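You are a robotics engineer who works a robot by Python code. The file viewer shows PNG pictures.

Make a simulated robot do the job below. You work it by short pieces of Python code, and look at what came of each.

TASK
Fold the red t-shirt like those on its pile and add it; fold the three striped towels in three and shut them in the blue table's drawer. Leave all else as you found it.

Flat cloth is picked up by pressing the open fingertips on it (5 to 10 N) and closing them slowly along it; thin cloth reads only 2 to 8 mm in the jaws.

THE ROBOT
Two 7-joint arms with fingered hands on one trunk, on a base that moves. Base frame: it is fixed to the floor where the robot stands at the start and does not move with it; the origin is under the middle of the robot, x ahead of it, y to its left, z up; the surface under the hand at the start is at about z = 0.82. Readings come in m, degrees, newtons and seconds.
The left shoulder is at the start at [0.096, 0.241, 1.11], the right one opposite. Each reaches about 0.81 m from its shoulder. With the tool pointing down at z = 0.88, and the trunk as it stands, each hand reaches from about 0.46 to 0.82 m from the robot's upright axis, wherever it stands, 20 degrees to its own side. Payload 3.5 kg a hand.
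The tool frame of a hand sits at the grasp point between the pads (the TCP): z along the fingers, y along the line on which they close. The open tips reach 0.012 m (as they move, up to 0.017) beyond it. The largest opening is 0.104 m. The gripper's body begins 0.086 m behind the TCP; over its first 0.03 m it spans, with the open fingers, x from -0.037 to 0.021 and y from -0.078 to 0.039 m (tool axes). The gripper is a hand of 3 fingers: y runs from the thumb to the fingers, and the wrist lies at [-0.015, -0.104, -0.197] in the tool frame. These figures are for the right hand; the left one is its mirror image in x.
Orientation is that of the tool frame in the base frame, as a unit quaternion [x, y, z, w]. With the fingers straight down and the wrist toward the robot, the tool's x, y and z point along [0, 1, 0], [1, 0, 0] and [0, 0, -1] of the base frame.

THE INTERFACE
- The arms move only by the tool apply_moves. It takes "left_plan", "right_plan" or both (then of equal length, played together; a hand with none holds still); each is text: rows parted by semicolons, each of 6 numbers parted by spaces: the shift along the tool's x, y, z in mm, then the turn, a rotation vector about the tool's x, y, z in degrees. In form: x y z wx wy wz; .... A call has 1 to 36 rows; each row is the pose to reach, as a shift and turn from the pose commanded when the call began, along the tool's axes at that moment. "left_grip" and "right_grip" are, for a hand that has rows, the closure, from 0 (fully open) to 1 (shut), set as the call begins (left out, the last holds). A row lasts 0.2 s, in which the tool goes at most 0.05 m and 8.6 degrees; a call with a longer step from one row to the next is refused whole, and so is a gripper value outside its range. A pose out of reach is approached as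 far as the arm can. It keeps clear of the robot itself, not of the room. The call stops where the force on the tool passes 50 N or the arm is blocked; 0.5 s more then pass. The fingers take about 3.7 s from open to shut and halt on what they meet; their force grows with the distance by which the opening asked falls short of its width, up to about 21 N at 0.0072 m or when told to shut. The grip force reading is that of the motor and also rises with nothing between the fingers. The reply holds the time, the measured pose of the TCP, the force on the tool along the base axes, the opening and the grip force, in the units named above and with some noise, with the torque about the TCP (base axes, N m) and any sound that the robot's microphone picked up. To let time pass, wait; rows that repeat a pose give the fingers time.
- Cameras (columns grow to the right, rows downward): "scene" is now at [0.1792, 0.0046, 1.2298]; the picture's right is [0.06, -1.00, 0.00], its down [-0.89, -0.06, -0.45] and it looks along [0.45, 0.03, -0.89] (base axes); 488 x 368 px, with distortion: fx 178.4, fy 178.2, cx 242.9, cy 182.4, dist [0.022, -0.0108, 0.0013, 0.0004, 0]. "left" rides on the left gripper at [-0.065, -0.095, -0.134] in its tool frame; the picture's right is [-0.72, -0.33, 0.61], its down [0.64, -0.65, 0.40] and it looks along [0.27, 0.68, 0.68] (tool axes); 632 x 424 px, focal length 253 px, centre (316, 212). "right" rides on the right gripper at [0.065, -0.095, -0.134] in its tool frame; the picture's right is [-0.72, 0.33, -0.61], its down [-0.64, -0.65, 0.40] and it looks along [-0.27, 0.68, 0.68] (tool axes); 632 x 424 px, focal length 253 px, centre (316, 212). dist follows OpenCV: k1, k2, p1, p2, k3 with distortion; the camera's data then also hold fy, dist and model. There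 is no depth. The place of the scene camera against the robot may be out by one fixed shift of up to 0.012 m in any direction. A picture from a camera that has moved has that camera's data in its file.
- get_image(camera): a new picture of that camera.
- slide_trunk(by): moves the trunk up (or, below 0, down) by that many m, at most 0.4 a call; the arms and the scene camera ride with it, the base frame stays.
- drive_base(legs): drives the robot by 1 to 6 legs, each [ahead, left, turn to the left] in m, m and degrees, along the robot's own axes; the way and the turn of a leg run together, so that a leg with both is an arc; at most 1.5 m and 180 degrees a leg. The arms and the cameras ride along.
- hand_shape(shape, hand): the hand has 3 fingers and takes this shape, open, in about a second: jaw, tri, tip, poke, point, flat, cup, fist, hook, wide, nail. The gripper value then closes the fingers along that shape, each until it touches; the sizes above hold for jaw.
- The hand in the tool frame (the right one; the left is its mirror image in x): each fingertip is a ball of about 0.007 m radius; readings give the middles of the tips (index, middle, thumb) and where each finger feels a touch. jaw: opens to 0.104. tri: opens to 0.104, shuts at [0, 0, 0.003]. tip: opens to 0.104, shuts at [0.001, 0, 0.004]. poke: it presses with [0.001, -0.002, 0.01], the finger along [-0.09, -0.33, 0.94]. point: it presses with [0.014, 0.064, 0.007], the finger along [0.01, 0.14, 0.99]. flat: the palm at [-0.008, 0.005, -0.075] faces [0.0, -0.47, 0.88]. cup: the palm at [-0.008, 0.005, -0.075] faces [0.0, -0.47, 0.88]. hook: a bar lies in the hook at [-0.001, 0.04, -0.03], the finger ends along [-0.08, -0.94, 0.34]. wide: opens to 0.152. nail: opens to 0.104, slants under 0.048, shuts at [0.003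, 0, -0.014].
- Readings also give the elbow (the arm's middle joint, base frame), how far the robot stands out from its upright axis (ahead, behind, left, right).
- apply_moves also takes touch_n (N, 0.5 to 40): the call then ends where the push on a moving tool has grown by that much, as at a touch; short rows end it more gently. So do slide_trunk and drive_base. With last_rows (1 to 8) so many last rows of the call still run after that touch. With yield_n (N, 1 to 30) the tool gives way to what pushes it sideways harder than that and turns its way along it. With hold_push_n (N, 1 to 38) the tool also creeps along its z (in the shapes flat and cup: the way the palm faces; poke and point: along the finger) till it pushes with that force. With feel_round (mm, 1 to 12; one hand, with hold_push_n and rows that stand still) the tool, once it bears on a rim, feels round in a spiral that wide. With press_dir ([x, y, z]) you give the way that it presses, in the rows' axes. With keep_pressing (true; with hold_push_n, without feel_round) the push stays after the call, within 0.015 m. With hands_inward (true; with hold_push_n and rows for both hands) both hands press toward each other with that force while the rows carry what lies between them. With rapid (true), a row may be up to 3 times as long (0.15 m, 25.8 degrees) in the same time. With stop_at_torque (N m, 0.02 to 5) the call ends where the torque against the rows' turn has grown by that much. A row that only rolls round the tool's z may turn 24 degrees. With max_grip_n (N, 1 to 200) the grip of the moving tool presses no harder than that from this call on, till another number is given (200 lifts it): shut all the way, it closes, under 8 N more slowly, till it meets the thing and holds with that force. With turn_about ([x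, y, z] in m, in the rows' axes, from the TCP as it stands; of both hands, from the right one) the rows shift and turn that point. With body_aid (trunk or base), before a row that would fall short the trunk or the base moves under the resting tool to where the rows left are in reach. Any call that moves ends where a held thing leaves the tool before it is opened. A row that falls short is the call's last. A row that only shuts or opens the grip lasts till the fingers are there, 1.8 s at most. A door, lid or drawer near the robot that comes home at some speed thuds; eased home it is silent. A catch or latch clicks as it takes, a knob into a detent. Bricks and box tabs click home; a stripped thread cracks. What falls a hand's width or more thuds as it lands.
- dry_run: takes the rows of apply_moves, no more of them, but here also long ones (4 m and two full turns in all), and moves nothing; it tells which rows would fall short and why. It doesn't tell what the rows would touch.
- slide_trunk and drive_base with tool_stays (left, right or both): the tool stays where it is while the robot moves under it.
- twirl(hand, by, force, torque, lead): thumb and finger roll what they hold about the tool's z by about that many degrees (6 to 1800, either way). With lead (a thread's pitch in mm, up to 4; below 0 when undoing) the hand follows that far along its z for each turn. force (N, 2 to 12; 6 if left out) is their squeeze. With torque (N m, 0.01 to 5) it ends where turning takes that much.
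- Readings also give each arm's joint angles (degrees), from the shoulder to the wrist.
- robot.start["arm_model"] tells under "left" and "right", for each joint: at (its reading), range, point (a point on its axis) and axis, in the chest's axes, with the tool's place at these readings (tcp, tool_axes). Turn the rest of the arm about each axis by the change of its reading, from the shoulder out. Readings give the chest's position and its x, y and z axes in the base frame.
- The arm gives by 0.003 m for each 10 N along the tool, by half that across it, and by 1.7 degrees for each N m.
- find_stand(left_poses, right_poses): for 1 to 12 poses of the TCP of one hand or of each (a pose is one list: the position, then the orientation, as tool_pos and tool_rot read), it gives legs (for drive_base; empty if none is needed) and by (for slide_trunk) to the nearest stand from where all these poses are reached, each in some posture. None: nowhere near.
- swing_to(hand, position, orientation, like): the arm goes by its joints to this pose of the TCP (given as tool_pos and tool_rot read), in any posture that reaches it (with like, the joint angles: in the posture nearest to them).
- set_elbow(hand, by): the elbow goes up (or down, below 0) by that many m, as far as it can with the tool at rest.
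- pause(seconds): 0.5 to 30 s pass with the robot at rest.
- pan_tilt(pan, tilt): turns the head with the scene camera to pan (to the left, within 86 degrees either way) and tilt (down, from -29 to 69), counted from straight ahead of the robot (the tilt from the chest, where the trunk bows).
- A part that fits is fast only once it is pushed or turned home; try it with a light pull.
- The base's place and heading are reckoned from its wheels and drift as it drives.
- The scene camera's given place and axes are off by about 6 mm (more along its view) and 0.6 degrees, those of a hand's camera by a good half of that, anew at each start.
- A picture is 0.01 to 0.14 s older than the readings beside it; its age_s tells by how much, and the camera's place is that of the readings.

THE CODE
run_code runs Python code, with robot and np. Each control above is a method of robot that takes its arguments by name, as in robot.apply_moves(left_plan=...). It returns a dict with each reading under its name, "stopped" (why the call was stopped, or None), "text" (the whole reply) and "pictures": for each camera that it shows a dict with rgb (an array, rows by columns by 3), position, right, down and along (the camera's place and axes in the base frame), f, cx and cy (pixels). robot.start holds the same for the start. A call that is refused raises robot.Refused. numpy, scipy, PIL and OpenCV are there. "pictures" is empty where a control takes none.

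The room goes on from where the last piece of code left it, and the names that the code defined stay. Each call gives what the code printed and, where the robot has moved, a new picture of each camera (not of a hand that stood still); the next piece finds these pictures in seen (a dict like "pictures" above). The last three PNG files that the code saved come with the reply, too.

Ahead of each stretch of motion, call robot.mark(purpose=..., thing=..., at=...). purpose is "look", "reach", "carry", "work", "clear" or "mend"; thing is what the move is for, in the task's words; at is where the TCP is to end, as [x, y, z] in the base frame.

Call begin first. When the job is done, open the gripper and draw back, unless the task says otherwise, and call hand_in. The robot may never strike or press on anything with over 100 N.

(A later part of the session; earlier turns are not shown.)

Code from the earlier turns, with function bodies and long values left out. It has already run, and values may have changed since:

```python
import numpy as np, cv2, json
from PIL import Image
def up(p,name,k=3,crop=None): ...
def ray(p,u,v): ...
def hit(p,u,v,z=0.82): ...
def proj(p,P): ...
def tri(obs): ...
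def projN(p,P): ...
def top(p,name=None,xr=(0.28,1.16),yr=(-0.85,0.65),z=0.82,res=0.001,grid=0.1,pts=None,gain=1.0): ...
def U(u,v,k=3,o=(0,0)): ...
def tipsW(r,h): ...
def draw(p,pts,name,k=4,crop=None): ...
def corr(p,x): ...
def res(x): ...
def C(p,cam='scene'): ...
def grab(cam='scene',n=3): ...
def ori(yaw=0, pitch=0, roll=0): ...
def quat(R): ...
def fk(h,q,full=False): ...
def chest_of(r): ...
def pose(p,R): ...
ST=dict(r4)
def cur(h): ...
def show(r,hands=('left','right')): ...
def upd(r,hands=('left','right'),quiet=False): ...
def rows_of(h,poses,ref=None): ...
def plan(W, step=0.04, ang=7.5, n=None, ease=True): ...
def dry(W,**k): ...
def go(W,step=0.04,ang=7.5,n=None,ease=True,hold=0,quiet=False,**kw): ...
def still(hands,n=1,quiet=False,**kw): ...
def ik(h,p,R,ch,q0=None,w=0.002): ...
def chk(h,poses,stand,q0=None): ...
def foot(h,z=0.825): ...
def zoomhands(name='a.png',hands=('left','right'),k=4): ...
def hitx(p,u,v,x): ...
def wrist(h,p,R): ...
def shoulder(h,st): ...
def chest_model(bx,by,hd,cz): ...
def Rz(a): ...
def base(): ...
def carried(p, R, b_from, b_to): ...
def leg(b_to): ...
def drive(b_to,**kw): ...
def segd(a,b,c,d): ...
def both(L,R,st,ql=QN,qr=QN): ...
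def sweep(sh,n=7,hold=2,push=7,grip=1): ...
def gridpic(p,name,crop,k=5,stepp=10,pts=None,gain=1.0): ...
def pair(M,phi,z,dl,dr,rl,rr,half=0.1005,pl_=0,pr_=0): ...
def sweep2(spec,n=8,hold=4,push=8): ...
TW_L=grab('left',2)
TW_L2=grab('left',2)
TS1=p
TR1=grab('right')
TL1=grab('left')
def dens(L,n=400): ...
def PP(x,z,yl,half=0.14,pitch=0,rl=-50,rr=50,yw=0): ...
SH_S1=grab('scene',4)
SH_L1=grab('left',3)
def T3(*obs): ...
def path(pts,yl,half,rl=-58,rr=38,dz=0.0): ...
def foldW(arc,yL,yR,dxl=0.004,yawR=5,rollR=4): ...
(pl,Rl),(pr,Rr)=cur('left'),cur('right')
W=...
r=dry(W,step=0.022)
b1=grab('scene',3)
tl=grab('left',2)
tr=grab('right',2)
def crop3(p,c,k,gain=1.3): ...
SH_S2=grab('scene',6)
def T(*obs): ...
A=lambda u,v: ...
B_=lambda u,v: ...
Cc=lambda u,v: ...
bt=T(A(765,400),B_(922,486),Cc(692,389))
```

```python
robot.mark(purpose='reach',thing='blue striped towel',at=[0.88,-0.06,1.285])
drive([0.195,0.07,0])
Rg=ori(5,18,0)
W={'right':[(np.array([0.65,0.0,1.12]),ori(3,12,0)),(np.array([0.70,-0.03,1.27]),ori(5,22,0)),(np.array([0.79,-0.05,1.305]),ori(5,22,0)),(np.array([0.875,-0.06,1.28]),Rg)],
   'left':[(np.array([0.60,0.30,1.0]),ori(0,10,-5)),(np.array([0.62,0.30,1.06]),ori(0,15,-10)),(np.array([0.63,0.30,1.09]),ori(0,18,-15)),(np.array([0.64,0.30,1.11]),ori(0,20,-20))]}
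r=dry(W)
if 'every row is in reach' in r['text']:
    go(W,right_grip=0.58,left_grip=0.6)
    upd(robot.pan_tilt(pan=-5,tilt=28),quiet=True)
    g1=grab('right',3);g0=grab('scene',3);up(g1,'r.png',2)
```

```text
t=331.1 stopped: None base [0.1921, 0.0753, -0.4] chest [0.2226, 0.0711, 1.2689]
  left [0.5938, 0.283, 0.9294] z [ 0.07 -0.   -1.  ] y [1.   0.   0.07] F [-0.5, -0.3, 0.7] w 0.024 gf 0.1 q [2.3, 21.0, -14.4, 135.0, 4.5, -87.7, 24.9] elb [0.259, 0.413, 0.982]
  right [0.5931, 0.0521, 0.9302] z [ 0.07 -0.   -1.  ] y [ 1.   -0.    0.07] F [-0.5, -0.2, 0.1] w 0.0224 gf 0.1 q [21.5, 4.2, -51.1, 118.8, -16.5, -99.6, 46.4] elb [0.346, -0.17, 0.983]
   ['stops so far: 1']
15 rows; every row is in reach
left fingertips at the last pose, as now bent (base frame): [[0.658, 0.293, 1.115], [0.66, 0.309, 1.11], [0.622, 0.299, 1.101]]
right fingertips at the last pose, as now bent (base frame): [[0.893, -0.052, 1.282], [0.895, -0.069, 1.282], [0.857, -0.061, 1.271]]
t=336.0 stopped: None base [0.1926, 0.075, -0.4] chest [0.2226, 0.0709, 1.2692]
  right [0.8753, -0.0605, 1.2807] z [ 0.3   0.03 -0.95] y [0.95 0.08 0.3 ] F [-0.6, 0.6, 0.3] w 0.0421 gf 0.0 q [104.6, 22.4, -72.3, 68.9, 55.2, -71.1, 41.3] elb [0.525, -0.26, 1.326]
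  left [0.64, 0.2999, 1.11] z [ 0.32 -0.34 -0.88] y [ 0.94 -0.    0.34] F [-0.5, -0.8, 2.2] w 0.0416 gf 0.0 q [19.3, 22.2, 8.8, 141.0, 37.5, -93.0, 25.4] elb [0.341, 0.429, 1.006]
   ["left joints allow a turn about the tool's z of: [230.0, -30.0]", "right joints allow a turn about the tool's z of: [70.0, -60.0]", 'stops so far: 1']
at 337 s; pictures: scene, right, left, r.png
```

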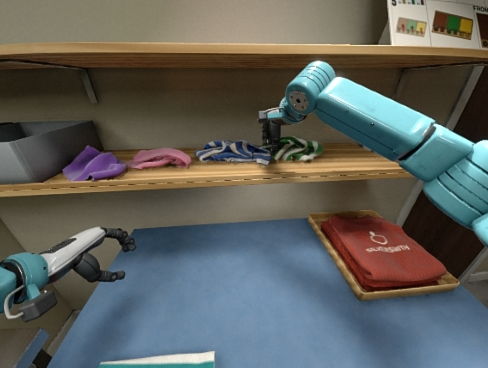

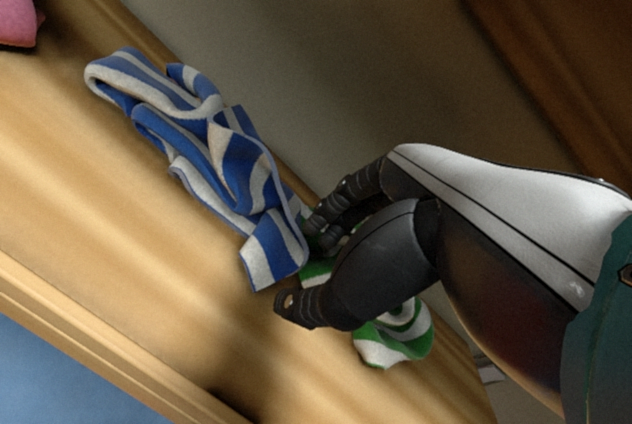

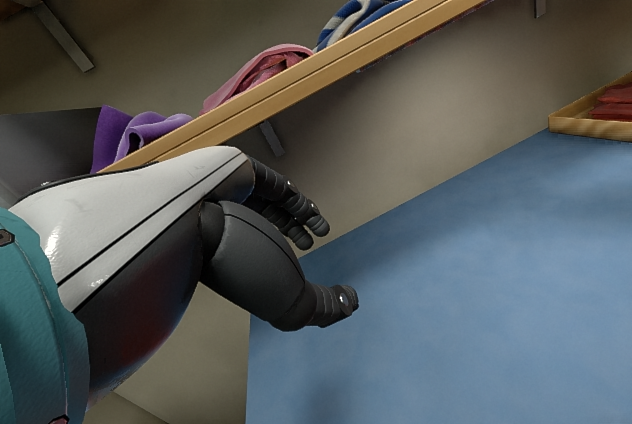

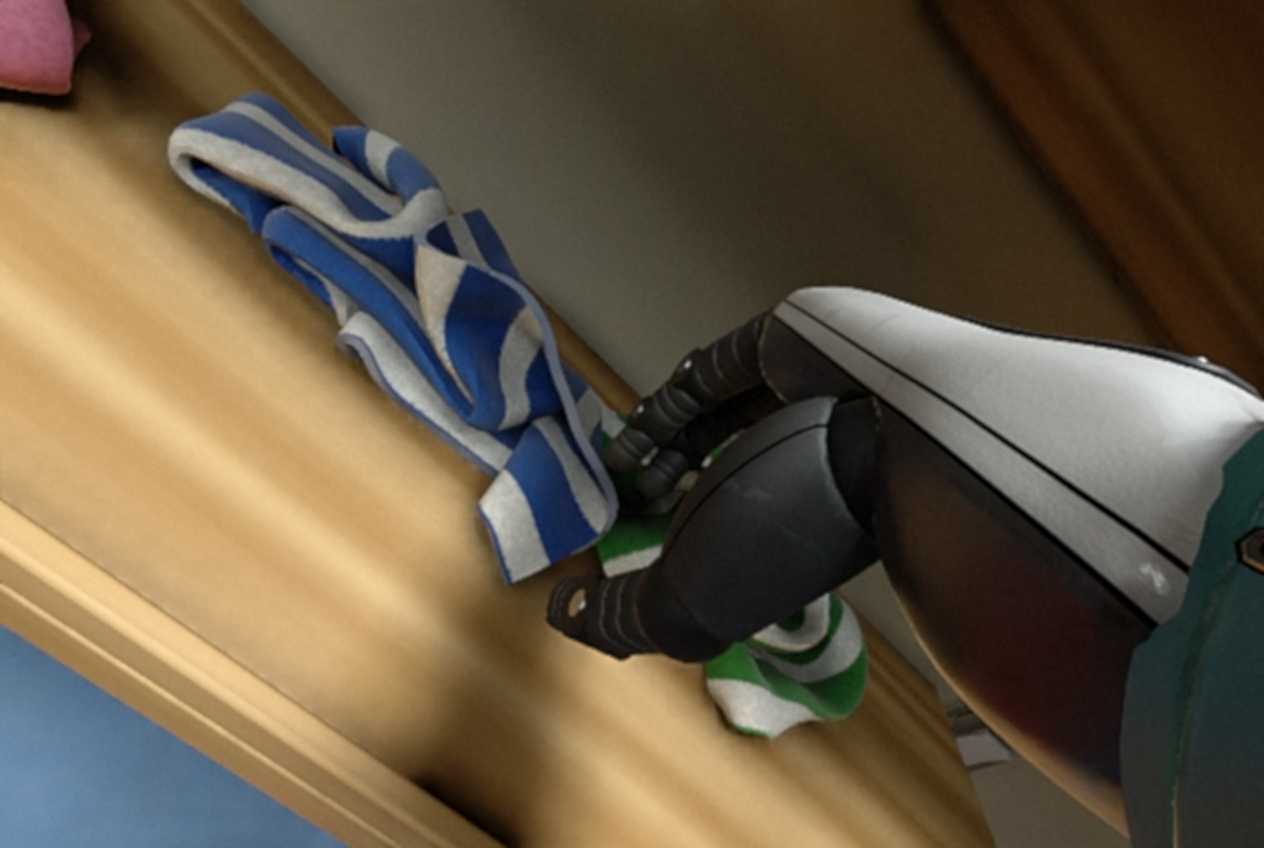

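```python
R_=lambda u,v:(g1,u,v,2,(0,0))
gridpic(g0,'s.png',crop=(235,125,295,175),k=16,gain=1.6)
gridpic(TW_L,'w.png',crop=(225,50,305,105),k=12,gain=1.4)
print('tip',T(A(765,400),Cc(692,389),R_(510,582)))
print('white end',T(A(787,362),Cc(722,355),R_(550,563)))
print('white2',T(A(802,300),Cc(748,290),R_(603,528)))
for z in (1.212,1.22,1.228): print(z,[np.round(hit(g1,*U(u,v,2),z),3) for u,v in [(510,582),(479,506),(505,467),(550,563),(597,533),(535,420)]])
```

```text
tip (array([ 0.887, -0.058,  1.214]), np.float64(1.9))
white end (array([ 0.9  , -0.068,  1.224]), np.float64(1.8))
white2 (array([ 0.923, -0.077,  1.241]), np.float64(1.7))
1.212 [array([ 0.89 , -0.058,  1.212]), array([ 0.911, -0.028,  1.212]), array([ 0.943, -0.027,  1.212]), array([ 0.913, -0.07 ,  1.212]), array([ 0.952, -0.087,  1.212]), array([ 0.991, -0.024,  1.212])]
1.22 [array([ 0.883, -0.055,  1.22 ]), array([ 0.903, -0.027,  1.22 ]), array([ 0.933, -0.026,  1.22 ]), array([ 0.905, -0.067,  1.22 ]), array([ 0.942, -0.083,  1.22 ]), array([ 0.979, -0.023,  1.22 ])]
1.228 [array([ 0.876, -0.053,  1.228]), array([ 0.895, -0.026,  1.228]), array([ 0.924, -0.025,  1.228]), array([ 0.896, -0.064,  1.228]), array([ 0.932, -0.08 ,  1.228]), array([ 0.968, -0.022,  1.228])]
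at 337 s; pictures: s.png, w.png
```

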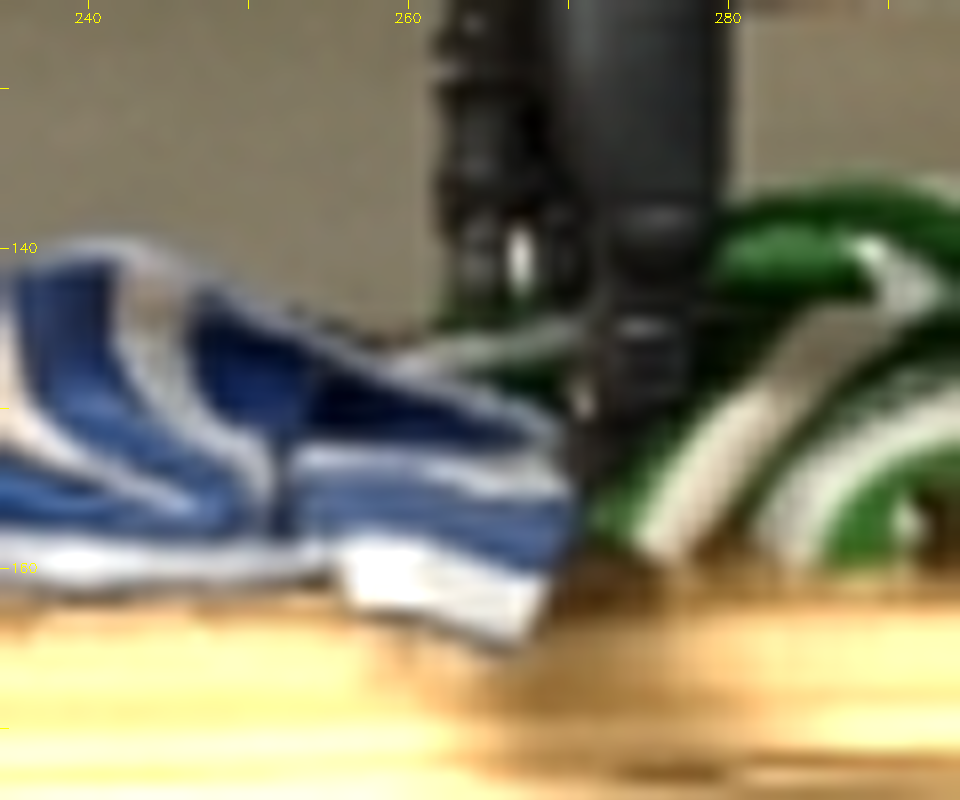

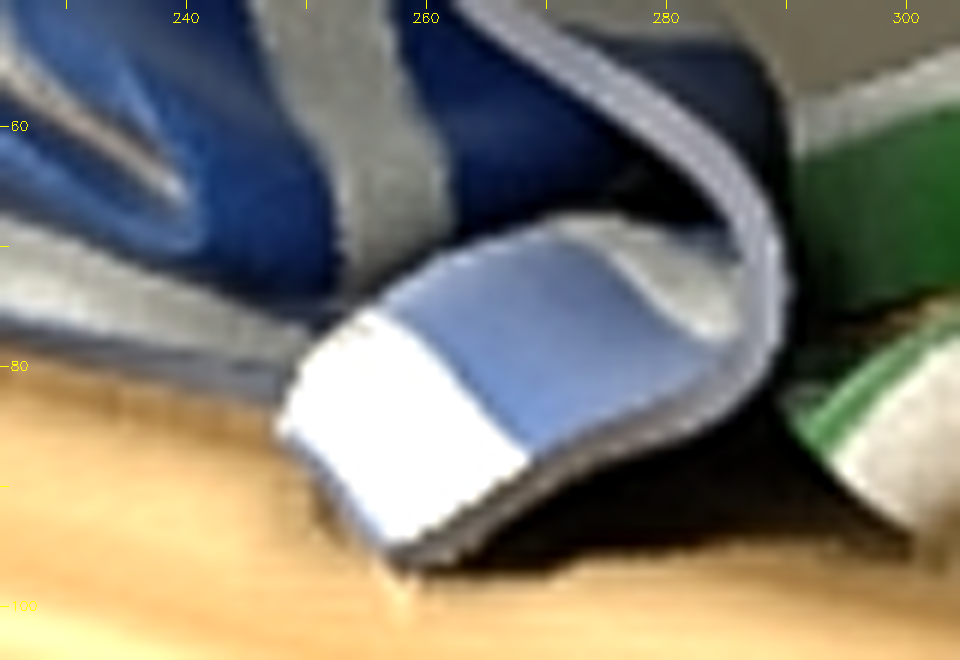

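```python
G0=lambda u,v:(g0,u,v,16,(235,125));WL=lambda u,v:(TW_L,u,v,12,(225,50))
for nm,a,b,w in [('tip',(522,640),(510,582),(392,548)),('white end',(545,577),(550,563),(530,458)),('white2',(570,495),(597,533),(730,342)),('fold',(350,603),(479,506),(278,425)),('fold2',(345,543),(503,470),(375,312))]:
    print(nm,T(G0(*a),R_(*b)),T(G0(*a),R_(*b),WL(*w)))
for p,u,v in [(g0,100,190),(g0,200,185)]: pass
print(np.round(tipsW(ST,'right'),3),[U(*proj(g0,q),1/16,(0,0)) for q in []])
gridpic(g0,'s.png',crop=(235,125,295,175),k=16,gain=1.6,pts=tipsW(ST,'right'))
```

```text
tip (array([ 0.884, -0.058,  1.218]), np.float64(1.8)) (array([ 0.885, -0.058,  1.217]), np.float64(1.7))
white end (array([ 0.899, -0.066,  1.226]), np.float64(1.0)) (array([ 0.9  , -0.067,  1.225]), np.float64(1.1))
white2 (array([ 0.924, -0.077,  1.234]), np.float64(0.5)) (array([ 0.925, -0.078,  1.233]), np.float64(0.5))
fold (array([ 0.903, -0.027,  1.22 ]), np.float64(0.2)) (array([ 0.905, -0.028,  1.219]), np.float64(0.9))
fold2 (array([ 0.922, -0.027,  1.227]), np.float64(2.0)) (array([ 0.925, -0.028,  1.226]), np.float64(2.8))
[[ 0.903 -0.052  1.285]
 [ 0.904 -0.069  1.285]
 [ 0.848 -0.063  1.268]] []
at 337 s; pictures: s.png
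```

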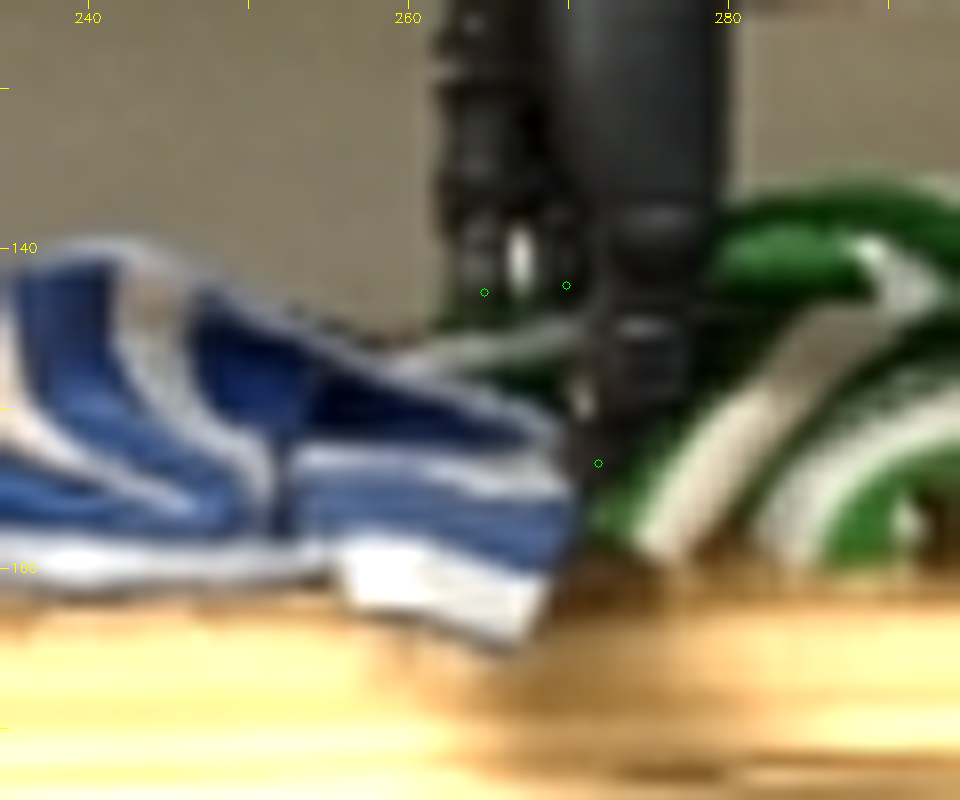

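```python
Rg=ori(20,10,0);G=np.array([0.899,-0.056,1.233])
robot.mark(purpose='reach',thing='blue striped towel (corner)',at=list(G))
W={'right':[(G+[-0.006,-0.002,0.022],Rg),(G,Rg)]}
r=dry(W,step=0.015)
if 'every row is in reach' in r['text']:
    go(W,step=0.015,right_grip=0.66)
    still(['right'],4,hold_push_n=6)
    print(np.round(tipsW(ST,'right'),3),ST['right_touch']);zoomhands('z.png',('right',))
```

```text
5 rows; every row is in reach
right fingertips at the last pose, as now bent (base frame): [[0.924, -0.04, 1.234], [0.93, -0.056, 1.234], [0.872, -0.065, 1.225]]
t=338.5 stopped: None base [0.1926, 0.075, -0.4] chest [0.2227, 0.071, 1.2692]
  right [0.8993, -0.0554, 1.2329] z [ 0.16  0.06 -0.99] y [0.93 0.34 0.17] F [-1.0, 0.6, 0.8] w 0.0354 gf 0.1 q [101.4, 15.2, -68.1, 47.0, 69.4, -65.5, 10.9] elb [0.536, -0.224, 1.313]
   ["right joints allow a turn about the tool's z of: [60.0, -20.0]", 'stops so far: 1']
t=339.8 stopped: None base [0.1926, 0.075, -0.4] chest [0.222, 0.071, 1.2693]
  right [0.9002, -0.0552, 1.2266] z [ 0.16  0.06 -0.98] y [0.93 0.33 0.17] F [-0.8, 0.3, 3.9] w 0.0356 gf 0.1 q [100.6, 15.3, -68.1, 47.2, 68.9, -64.8, 11.1] elb [0.537, -0.224, 1.309]
   ['left_mean force: [-0.43, -0.62, 1.89]', 'right_mean force: [-0.16, 0.76, 1.63]', 'right_touch: [-, -, [0.0041, -0.0293, 0.0121]]', "right joints allow a turn about the tool's z of: [60.0, -20.0]", 'stops so far: 1']
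[[ 0.921 -0.041  1.227]
 [ 0.928 -0.057  1.227]
 [ 0.877 -0.063  1.219]] [None, None, [0.0041, -0.0293, 0.0121]]
at 340 s; pictures: scene, right, z.png
```

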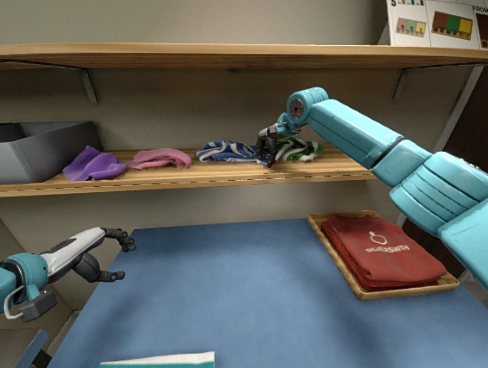

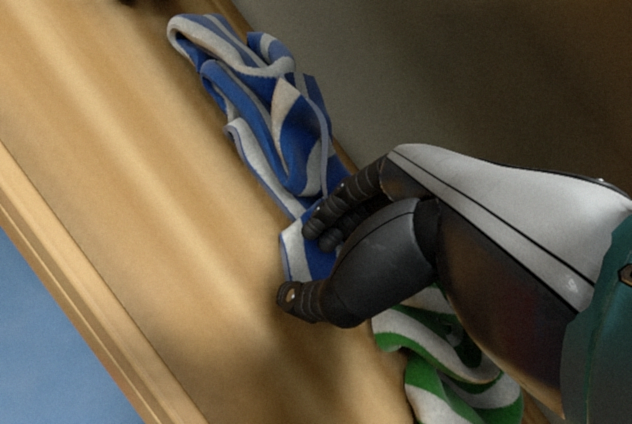

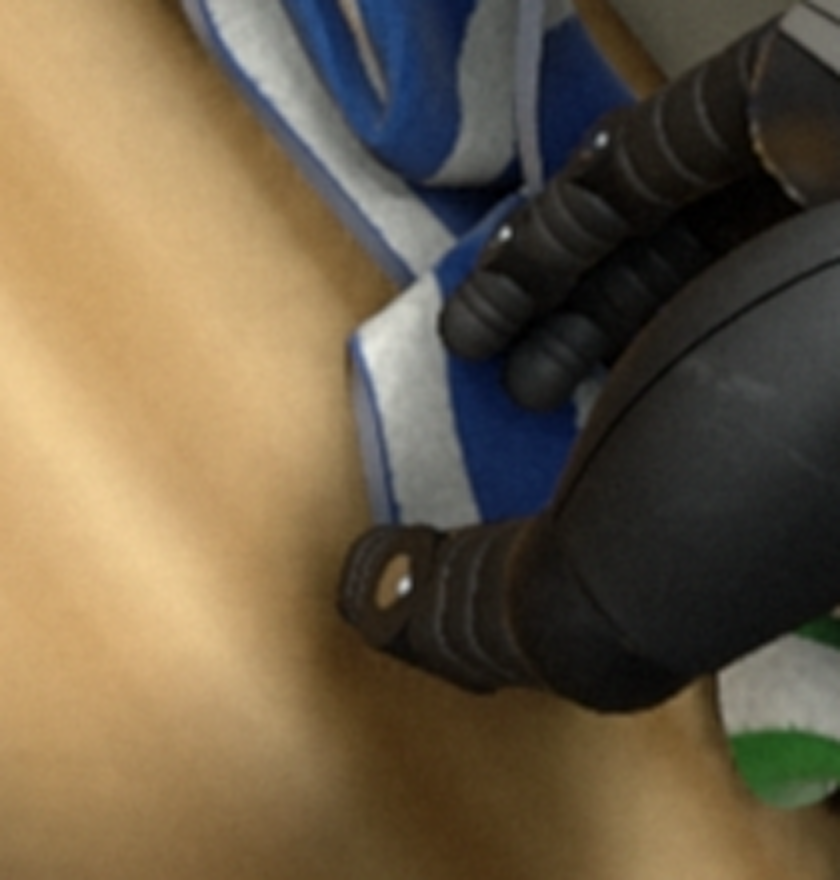

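```python
robot.mark(purpose='work',thing='blue striped towel (pinch the corner)',at=list(cur('right')[0]))
sweep2({'right':(0,1.0,-4)},n=7,hold=3,push=7)
zoomhands('z0.png',('right',))
p,R=cur('right')
robot.mark(purpose='carry',thing='blue striped towel',at=[0.60,-0.08,1.33])
go({'right':[(p+[-0.012,0,0.045],ori(16,12,0))]},step=0.015)
zoomhands('z.png',('right',))
```

```text
t=342.3 stopped: None base [0.1926, 0.075, -0.4] chest [0.2223, 0.0709, 1.2692]
  right [0.9011, -0.0552, 1.2243] z [ 0.1   0.04 -0.99] y [0.94 0.33 0.11] F [1.3, 0.6, 5.4] w 0.0 gf 21.0 q [102.4, 10.7, -67.6, 37.7, 71.0, -67.3, 6.0] elb [0.539, -0.201, 1.318]
   ['left_mean force: [-0.5, -0.89, 2.01]', 'right_mean force: [1.27, 0.37, 6.61]', "right joints allow a turn about the tool's z of: [50.0, -10.0]", 'stops so far: 1']
[([[0.0082, 0.0033, 0.003], [-0.0106, -0.0016, 0.0028], [-0.0001, 0.0008, 0.0008]], [-0.04, -0.14, -0.07])]
t=343.9 stopped: None base [0.1926, 0.075, -0.4] chest [0.2226, 0.071, 1.2692]
  right [0.8894, -0.0549, 1.2657] z [ 0.2   0.05 -0.98] y [0.94 0.27 0.21] F [-0.5, 1.2, -0.7] w 0.0 gf 3.1 q [103.6, 16.9, -67.7, 52.7, 65.8, -68.5, 18.6] elb [0.5331, -0.233, 1.324]
   ["right joints allow a turn about the tool's z of: [60.0, -30.0]", 'stops so far: 1']
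at 344 s; pictures: scene, right, z0.png, z.png
```

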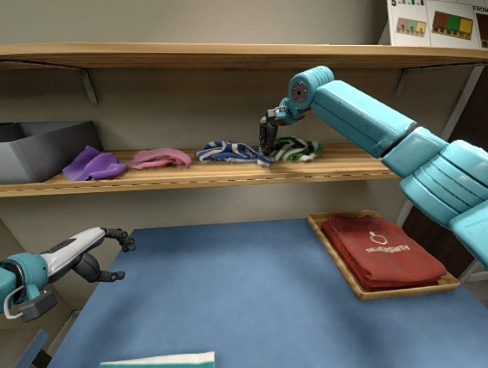

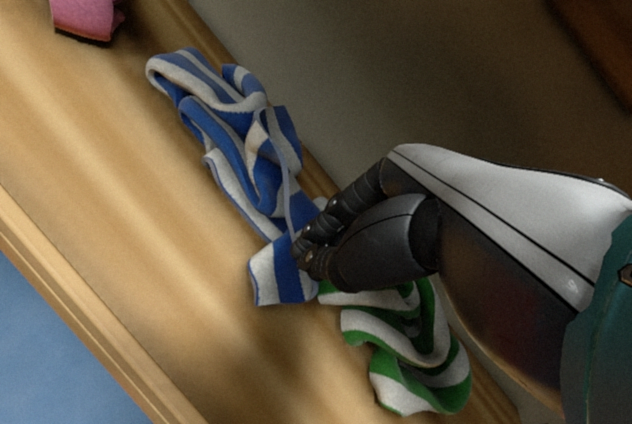

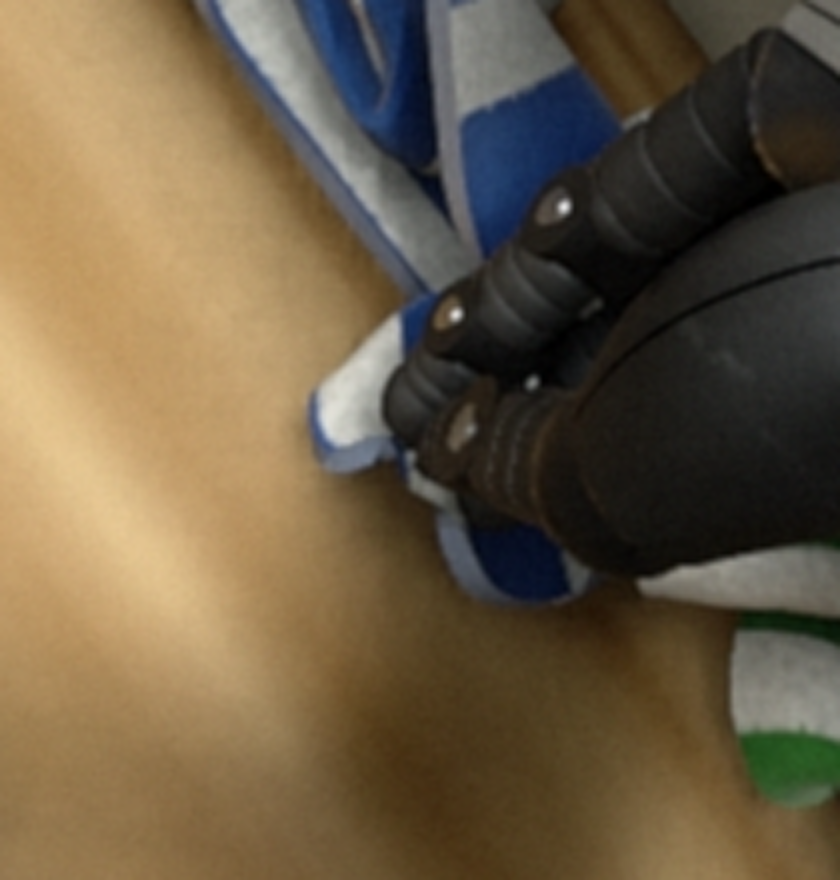

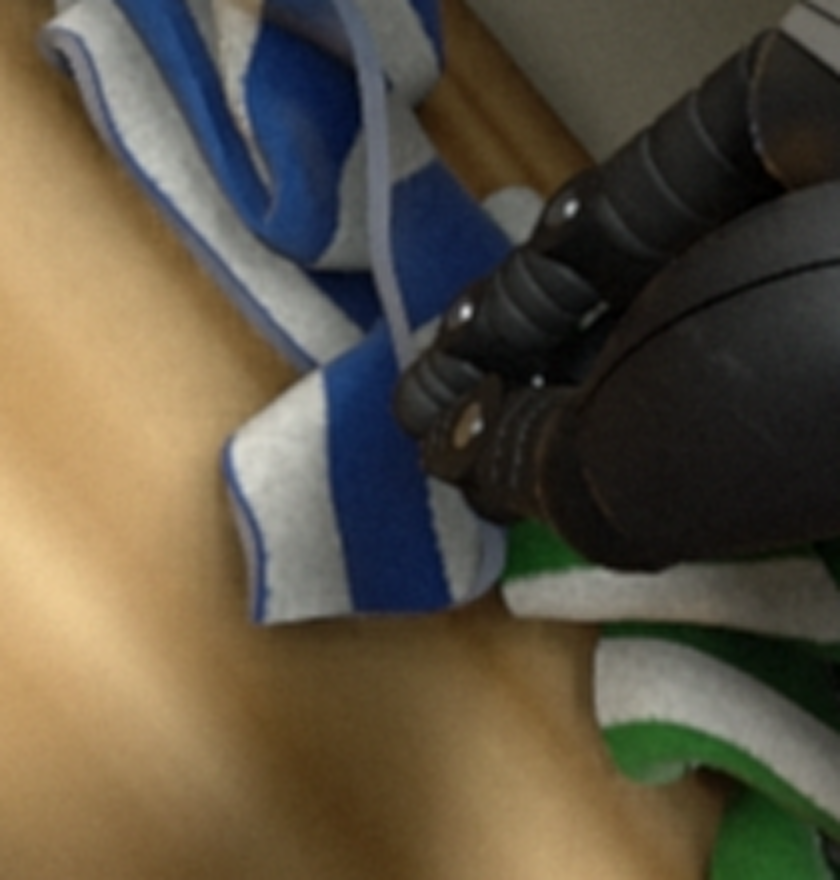

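```python
g1=grab('right',3);g0=grab('scene',4)
gridpic(g0,'s.png',crop=(235,125,295,175),k=16,gain=1.6);gridpic(g1,'r.png',crop=(230,210,350,330),k=8,gain=1.8)
gl_=grab('left',1);print(proj(gl_,[0.88,-0.06,1.22]))
```

```text
[494.3348 -34.6512]
at 344 s; pictures: s.png, r.png
```

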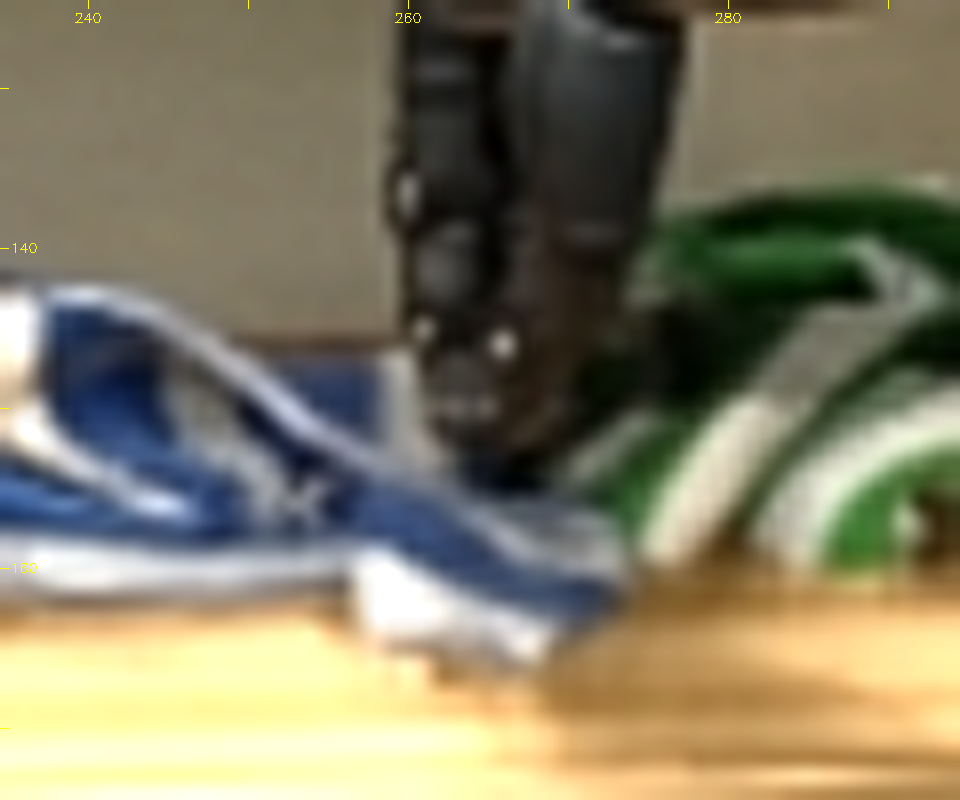

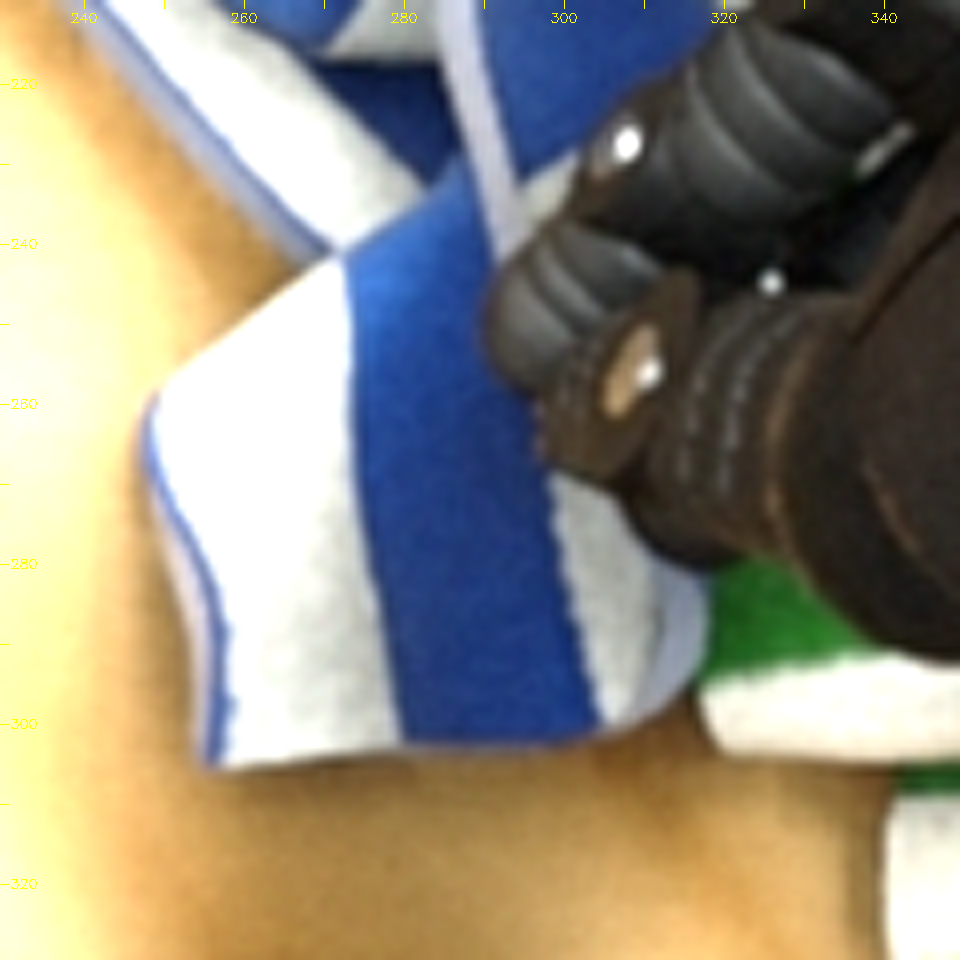

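```python
G0=lambda u,v:(g0,u,v,16,(235,125));R_=lambda u,v:(g1,u,v,8,(230,210))
for nm,a,b in [('tip',(525,665),(212,768)),('white end',(562,628),(402,742)),('white2',(628,582),(603,727)),('fold',(358,615),(148,420)),('fold2',(365,548),(340,258))]:
    print(nm,T(G0(*a),R_(*b)),np.round(hit(g1,*U(b[0],b[1],8,(230,210)),1.217),3))
top(g1,'t.png',xr=(0.82,1.0),yr=(-0.16,0.04),z=1.218,res=0.00025,grid=0.02,gain=1.6)
```

```text
tip (array([ 0.873, -0.057,  1.218]), np.float64(1.0)) [ 0.873 -0.057  1.217]
white end (array([ 0.89 , -0.069,  1.218]), np.float64(0.4)) [ 0.891 -0.069  1.217]
white2 (array([ 0.91 , -0.087,  1.219]), np.float64(1.5)) [ 0.912 -0.086  1.217]
fold (array([ 0.888, -0.028,  1.223]), np.float64(1.4)) [ 0.893 -0.029  1.217]
fold2 (array([ 0.915, -0.031,  1.228]), np.float64(1.9)) [ 0.928 -0.03   1.217]
at 344 s; pictures: t.png
```

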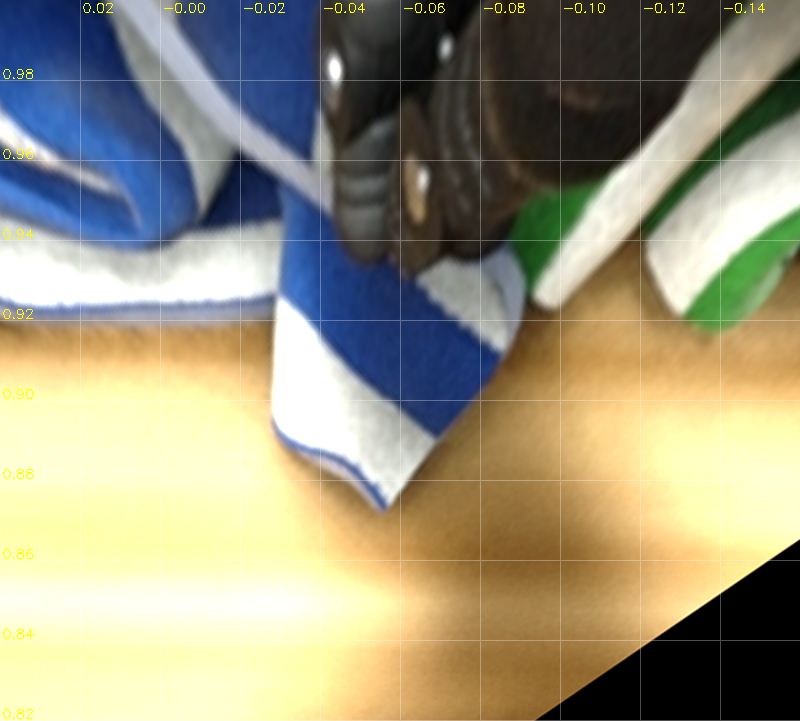

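```python
Rg=ori(-2,3,0);G=np.array([0.9055,-0.0585,1.236])
robot.mark(purpose='mend',thing='blue striped towel (pinch the corner again)',at=list(G))
W={'right':[(G+[-0.013,0,0.012],ori(3,5,0)),(G+[-0.004,0,0.003],Rg),(G,Rg)]}
r=dry(W,step=0.01)
if 'every row is in reach' in r['text']:
    go(W,step=0.008,ang=4,right_grip=0.71,hold=1)
    still(['right'],4,hold_push_n=7)
    print(np.round(tipsW(ST,'right'),3),ST['right_touch']);zoomhands('z.png',('right',))
```

```text
5 rows; every row is in reach
right fingertips at the last pose, as now bent (base frame): [[0.911, -0.051, 1.232], [0.905, -0.069, 1.234], [0.906, -0.059, 1.235]]
t=345.7 stopped: None base [0.1926, 0.075, -0.4] chest [0.2226, 0.0709, 1.2692]
  right [0.9048, -0.0587, 1.2358] z [ 0.05  0.01 -1.  ] y [ 1.   -0.04  0.05] F [-0.5, 1.1, 0.9] w 0.0316 gf 0.1 q [107.6, -0.2, -70.7, 21.6, 61.6, -72.2, 23.5] elb [0.534, -0.143, 1.344]
   ["right joints allow a turn about the tool's z of: [10.0, -10.0]", 'stops so far: 1']
t=347.0 stopped: None base [0.1926, 0.075, -0.4] chest [0.2223, 0.0711, 1.2692]
  right [0.9053, -0.0581, 1.2285] z [ 0.05  0.   -1.  ] y [ 1.   -0.03  0.05] F [-0.6, 0.7, 2.5] w 0.0313 gf 0.0 q [106.2, 1.6, -71.0, 25.6, 60.8, -72.2, 25.6] elb [0.536, -0.152, 1.337]
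   ['left_mean force: [-0.55, -0.9, 1.87]', 'right_mean force: [-0.12, 0.73, 1.54]', "right joints allow a turn about the tool's z of: [10.0, -20.0]", 'stops so far: 1']
[[ 0.927 -0.052  1.225]
 [ 0.927 -0.07   1.226]
 [ 0.883 -0.058  1.224]] [None, None, [0.0041, -0.0293, 0.0121]]
at 347 s; pictures: scene, right, z.png
```

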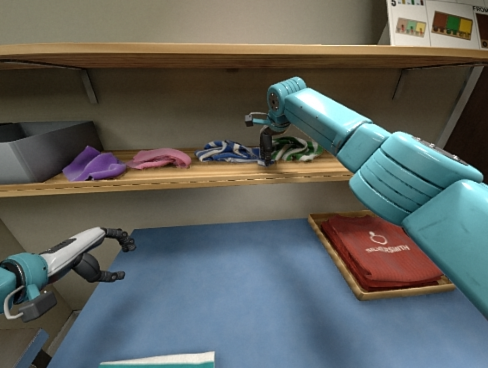

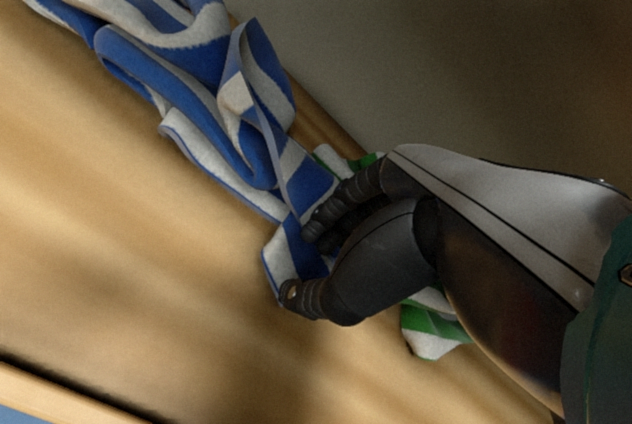

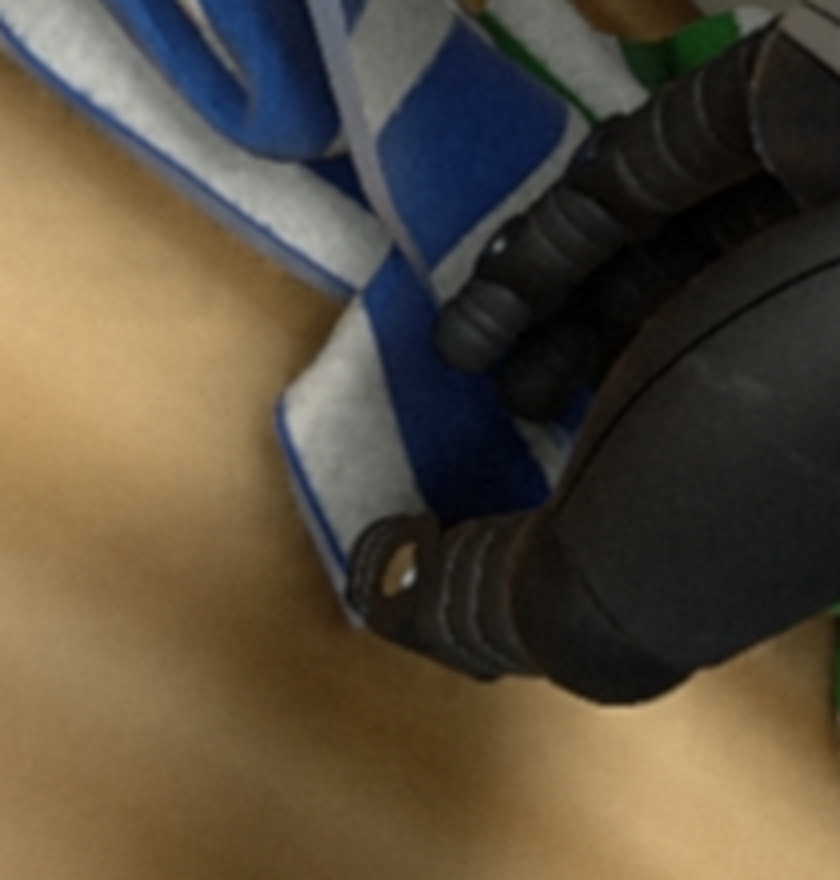

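```python
g2=grab('right',6)
gridpic(g2,'r.png',crop=(250,170,370,290),k=8,gain=3.0,pts=tipsW(ST,'right'))
# where is the overhanging long edge? match it between the two earlier pictures
band=dens([U(u,v,8,(230,210)) for u,v in [(455,0),(470,90),(490,170),(510,240),(560,400),(640,540),(690,600),(680,670),(620,720)]])
for q in [(300,415),(350,450),(400,472),(450,492),(500,505),(560,512),(605,528),(625,560)]:
    o,d=ray(g0,*U(*q,16,(235,125)));ts=np.arange(0.45,0.75,0.001)
    e=[np.min(np.linalg.norm(band-proj(g1,o+d*t),axis=1)) for t in ts];i=np.argmin(e);print(q,np.round(o+d*ts[i],3),round(e[i],1))
```

```text
(300, 415) [ 0.921 -0.019  1.255] 0.1
(350, 450) [ 0.923 -0.03   1.247] 0.1
(400, 472) [ 0.921 -0.041  1.242] 0.1
(450, 492) [ 0.92  -0.051  1.238] 0.1
(500, 505) [ 0.919 -0.062  1.235] 0.1
(560, 512) [ 0.918 -0.075  1.233] 0.1
(605, 528) [ 0.916 -0.084  1.23 ] 0.1
(625, 560) [ 0.925 -0.091  1.219] 2.3
at 347 s; pictures: r.png
```

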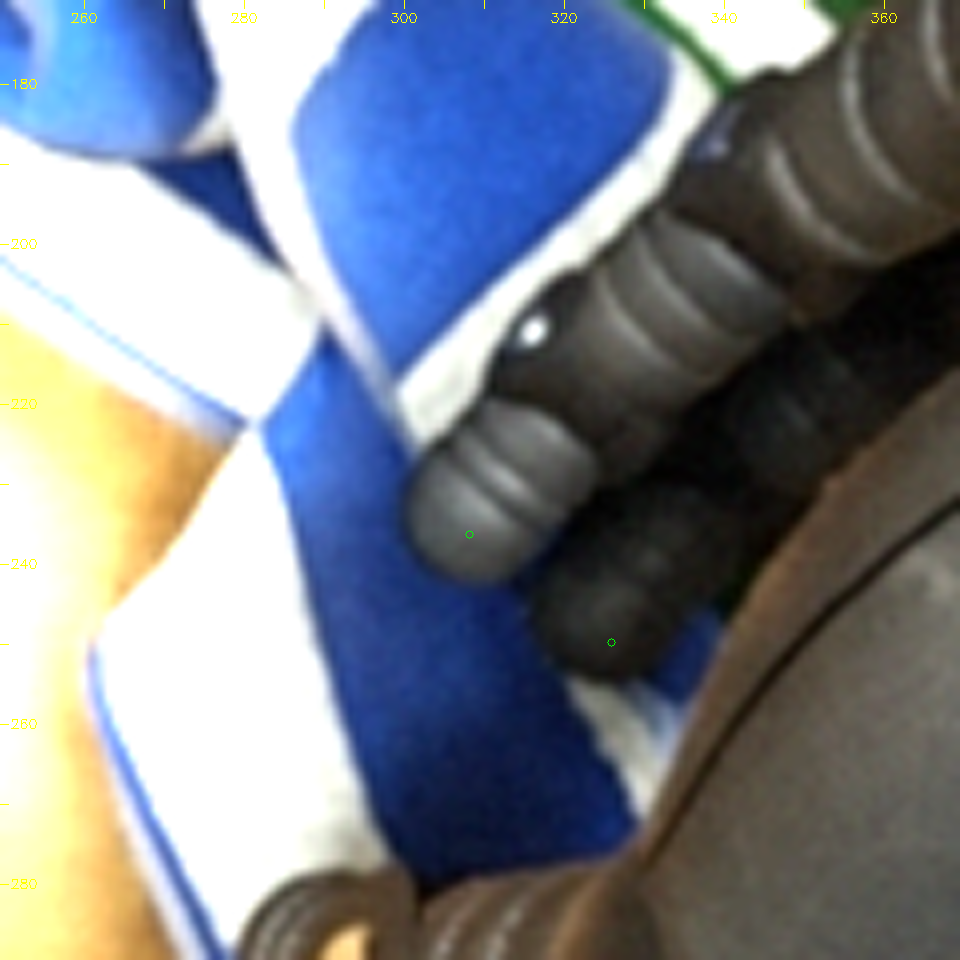

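```python
still(['right'],2,hold_push_n=8)
sweep2({'right':(14,0.5,5)},n=7,hold=3,push=8)
zoomhands('z.png',('right',));print(ST['right_touch'])
```

```text
t=347.9 stopped: None base [0.1926, 0.075, -0.4] chest [0.2219, 0.071, 1.2692]
  right [0.9051, -0.058, 1.2271] z [ 0.05  0.   -1.  ] y [ 1.   -0.03  0.05] F [-0.2, 1.3, 5.0] w 0.0316 gf 0.1 q [105.8, 2.3, -71.1, 27.1, 60.6, -72.2, 26.3] elb [0.537, -0.155, 1.335]
   ['left_mean force: [-0.52, -0.89, 1.87]', 'right_mean force: [-0.08, 0.8, 4.42]', "right joints allow a turn about the tool's z of: [10.0, -20.0]", 'stops so far: 1']
t=350.4 stopped: None base [0.1926, 0.075, -0.4] chest [0.2217, 0.0709, 1.2692]
  right [0.9192, -0.0588, 1.2259] z [ 0.14  0.   -0.99] y [ 0.99 -0.04  0.14] F [-1.4, -0.3, 7.2] w 0.0 gf 21.4 q [104.1, 4.7, -72.1, 32.6, 57.4, -68.3, 30.4] elb [0.539, -0.168, 1.326]
   ['left_mean force: [-0.44, -0.58, 2.05]', 'right_mean force: [-1.02, -0.22, 7.8]', "right joints allow a turn about the tool's z of: [20.0, -20.0]", 'stops so far: 1']
[([[0.0079, 0.0023, 0.0046], [-0.009, -0.0021, 0.0037], [-0.0006, -0.0014, 0.0022]], [-0.09, -0.09, -0.06])]
[None, None, [0.0041, -0.0293, 0.0121]]
at 351 s; pictures: scene, right, z.png
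```

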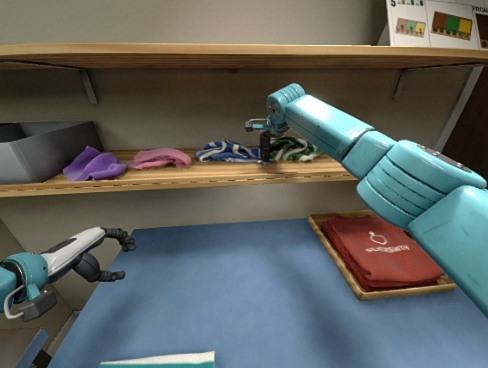

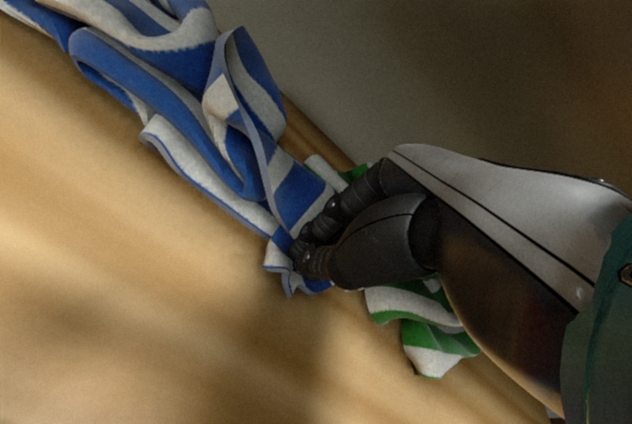

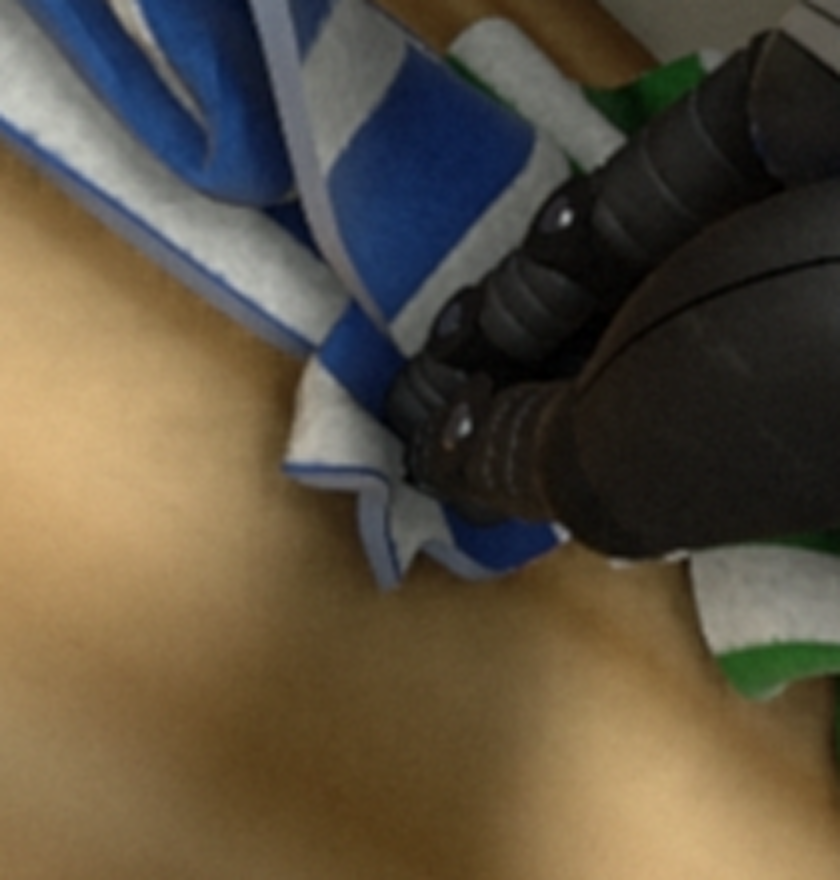

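```python
p,R=cur('right')
go({'right':[(p+[-0.02,-0.005,0.04],ori(2,10,0))]},step=0.015)
g1=grab('right',4);g0=grab('scene',4)
gridpic(g0,'s.png',crop=(235,125,295,175),k=16,gain=1.6);gridpic(g1,'r.png',crop=(210,190,350,330),k=7,gain=1.8)
```

```text
t=352.2 stopped: None base [0.1926, 0.075, -0.4] chest [0.2226, 0.071, 1.2692]
  right [0.9001, -0.0634, 1.2618] z [ 0.17  0.   -0.99] y [0.99 0.03 0.17] F [0.0, -0.1, -0.2] w 0.0 gf 3.1 q [105.6, 11.3, -70.3, 45.4, 58.0, -72.8, 31.0] elb [0.535, -0.203, 1.334]
   ["right joints allow a turn about the tool's z of: [30.0, -30.0]", 'stops so far: 1']
at 352 s; pictures: scene, right, s.png, r.png
```

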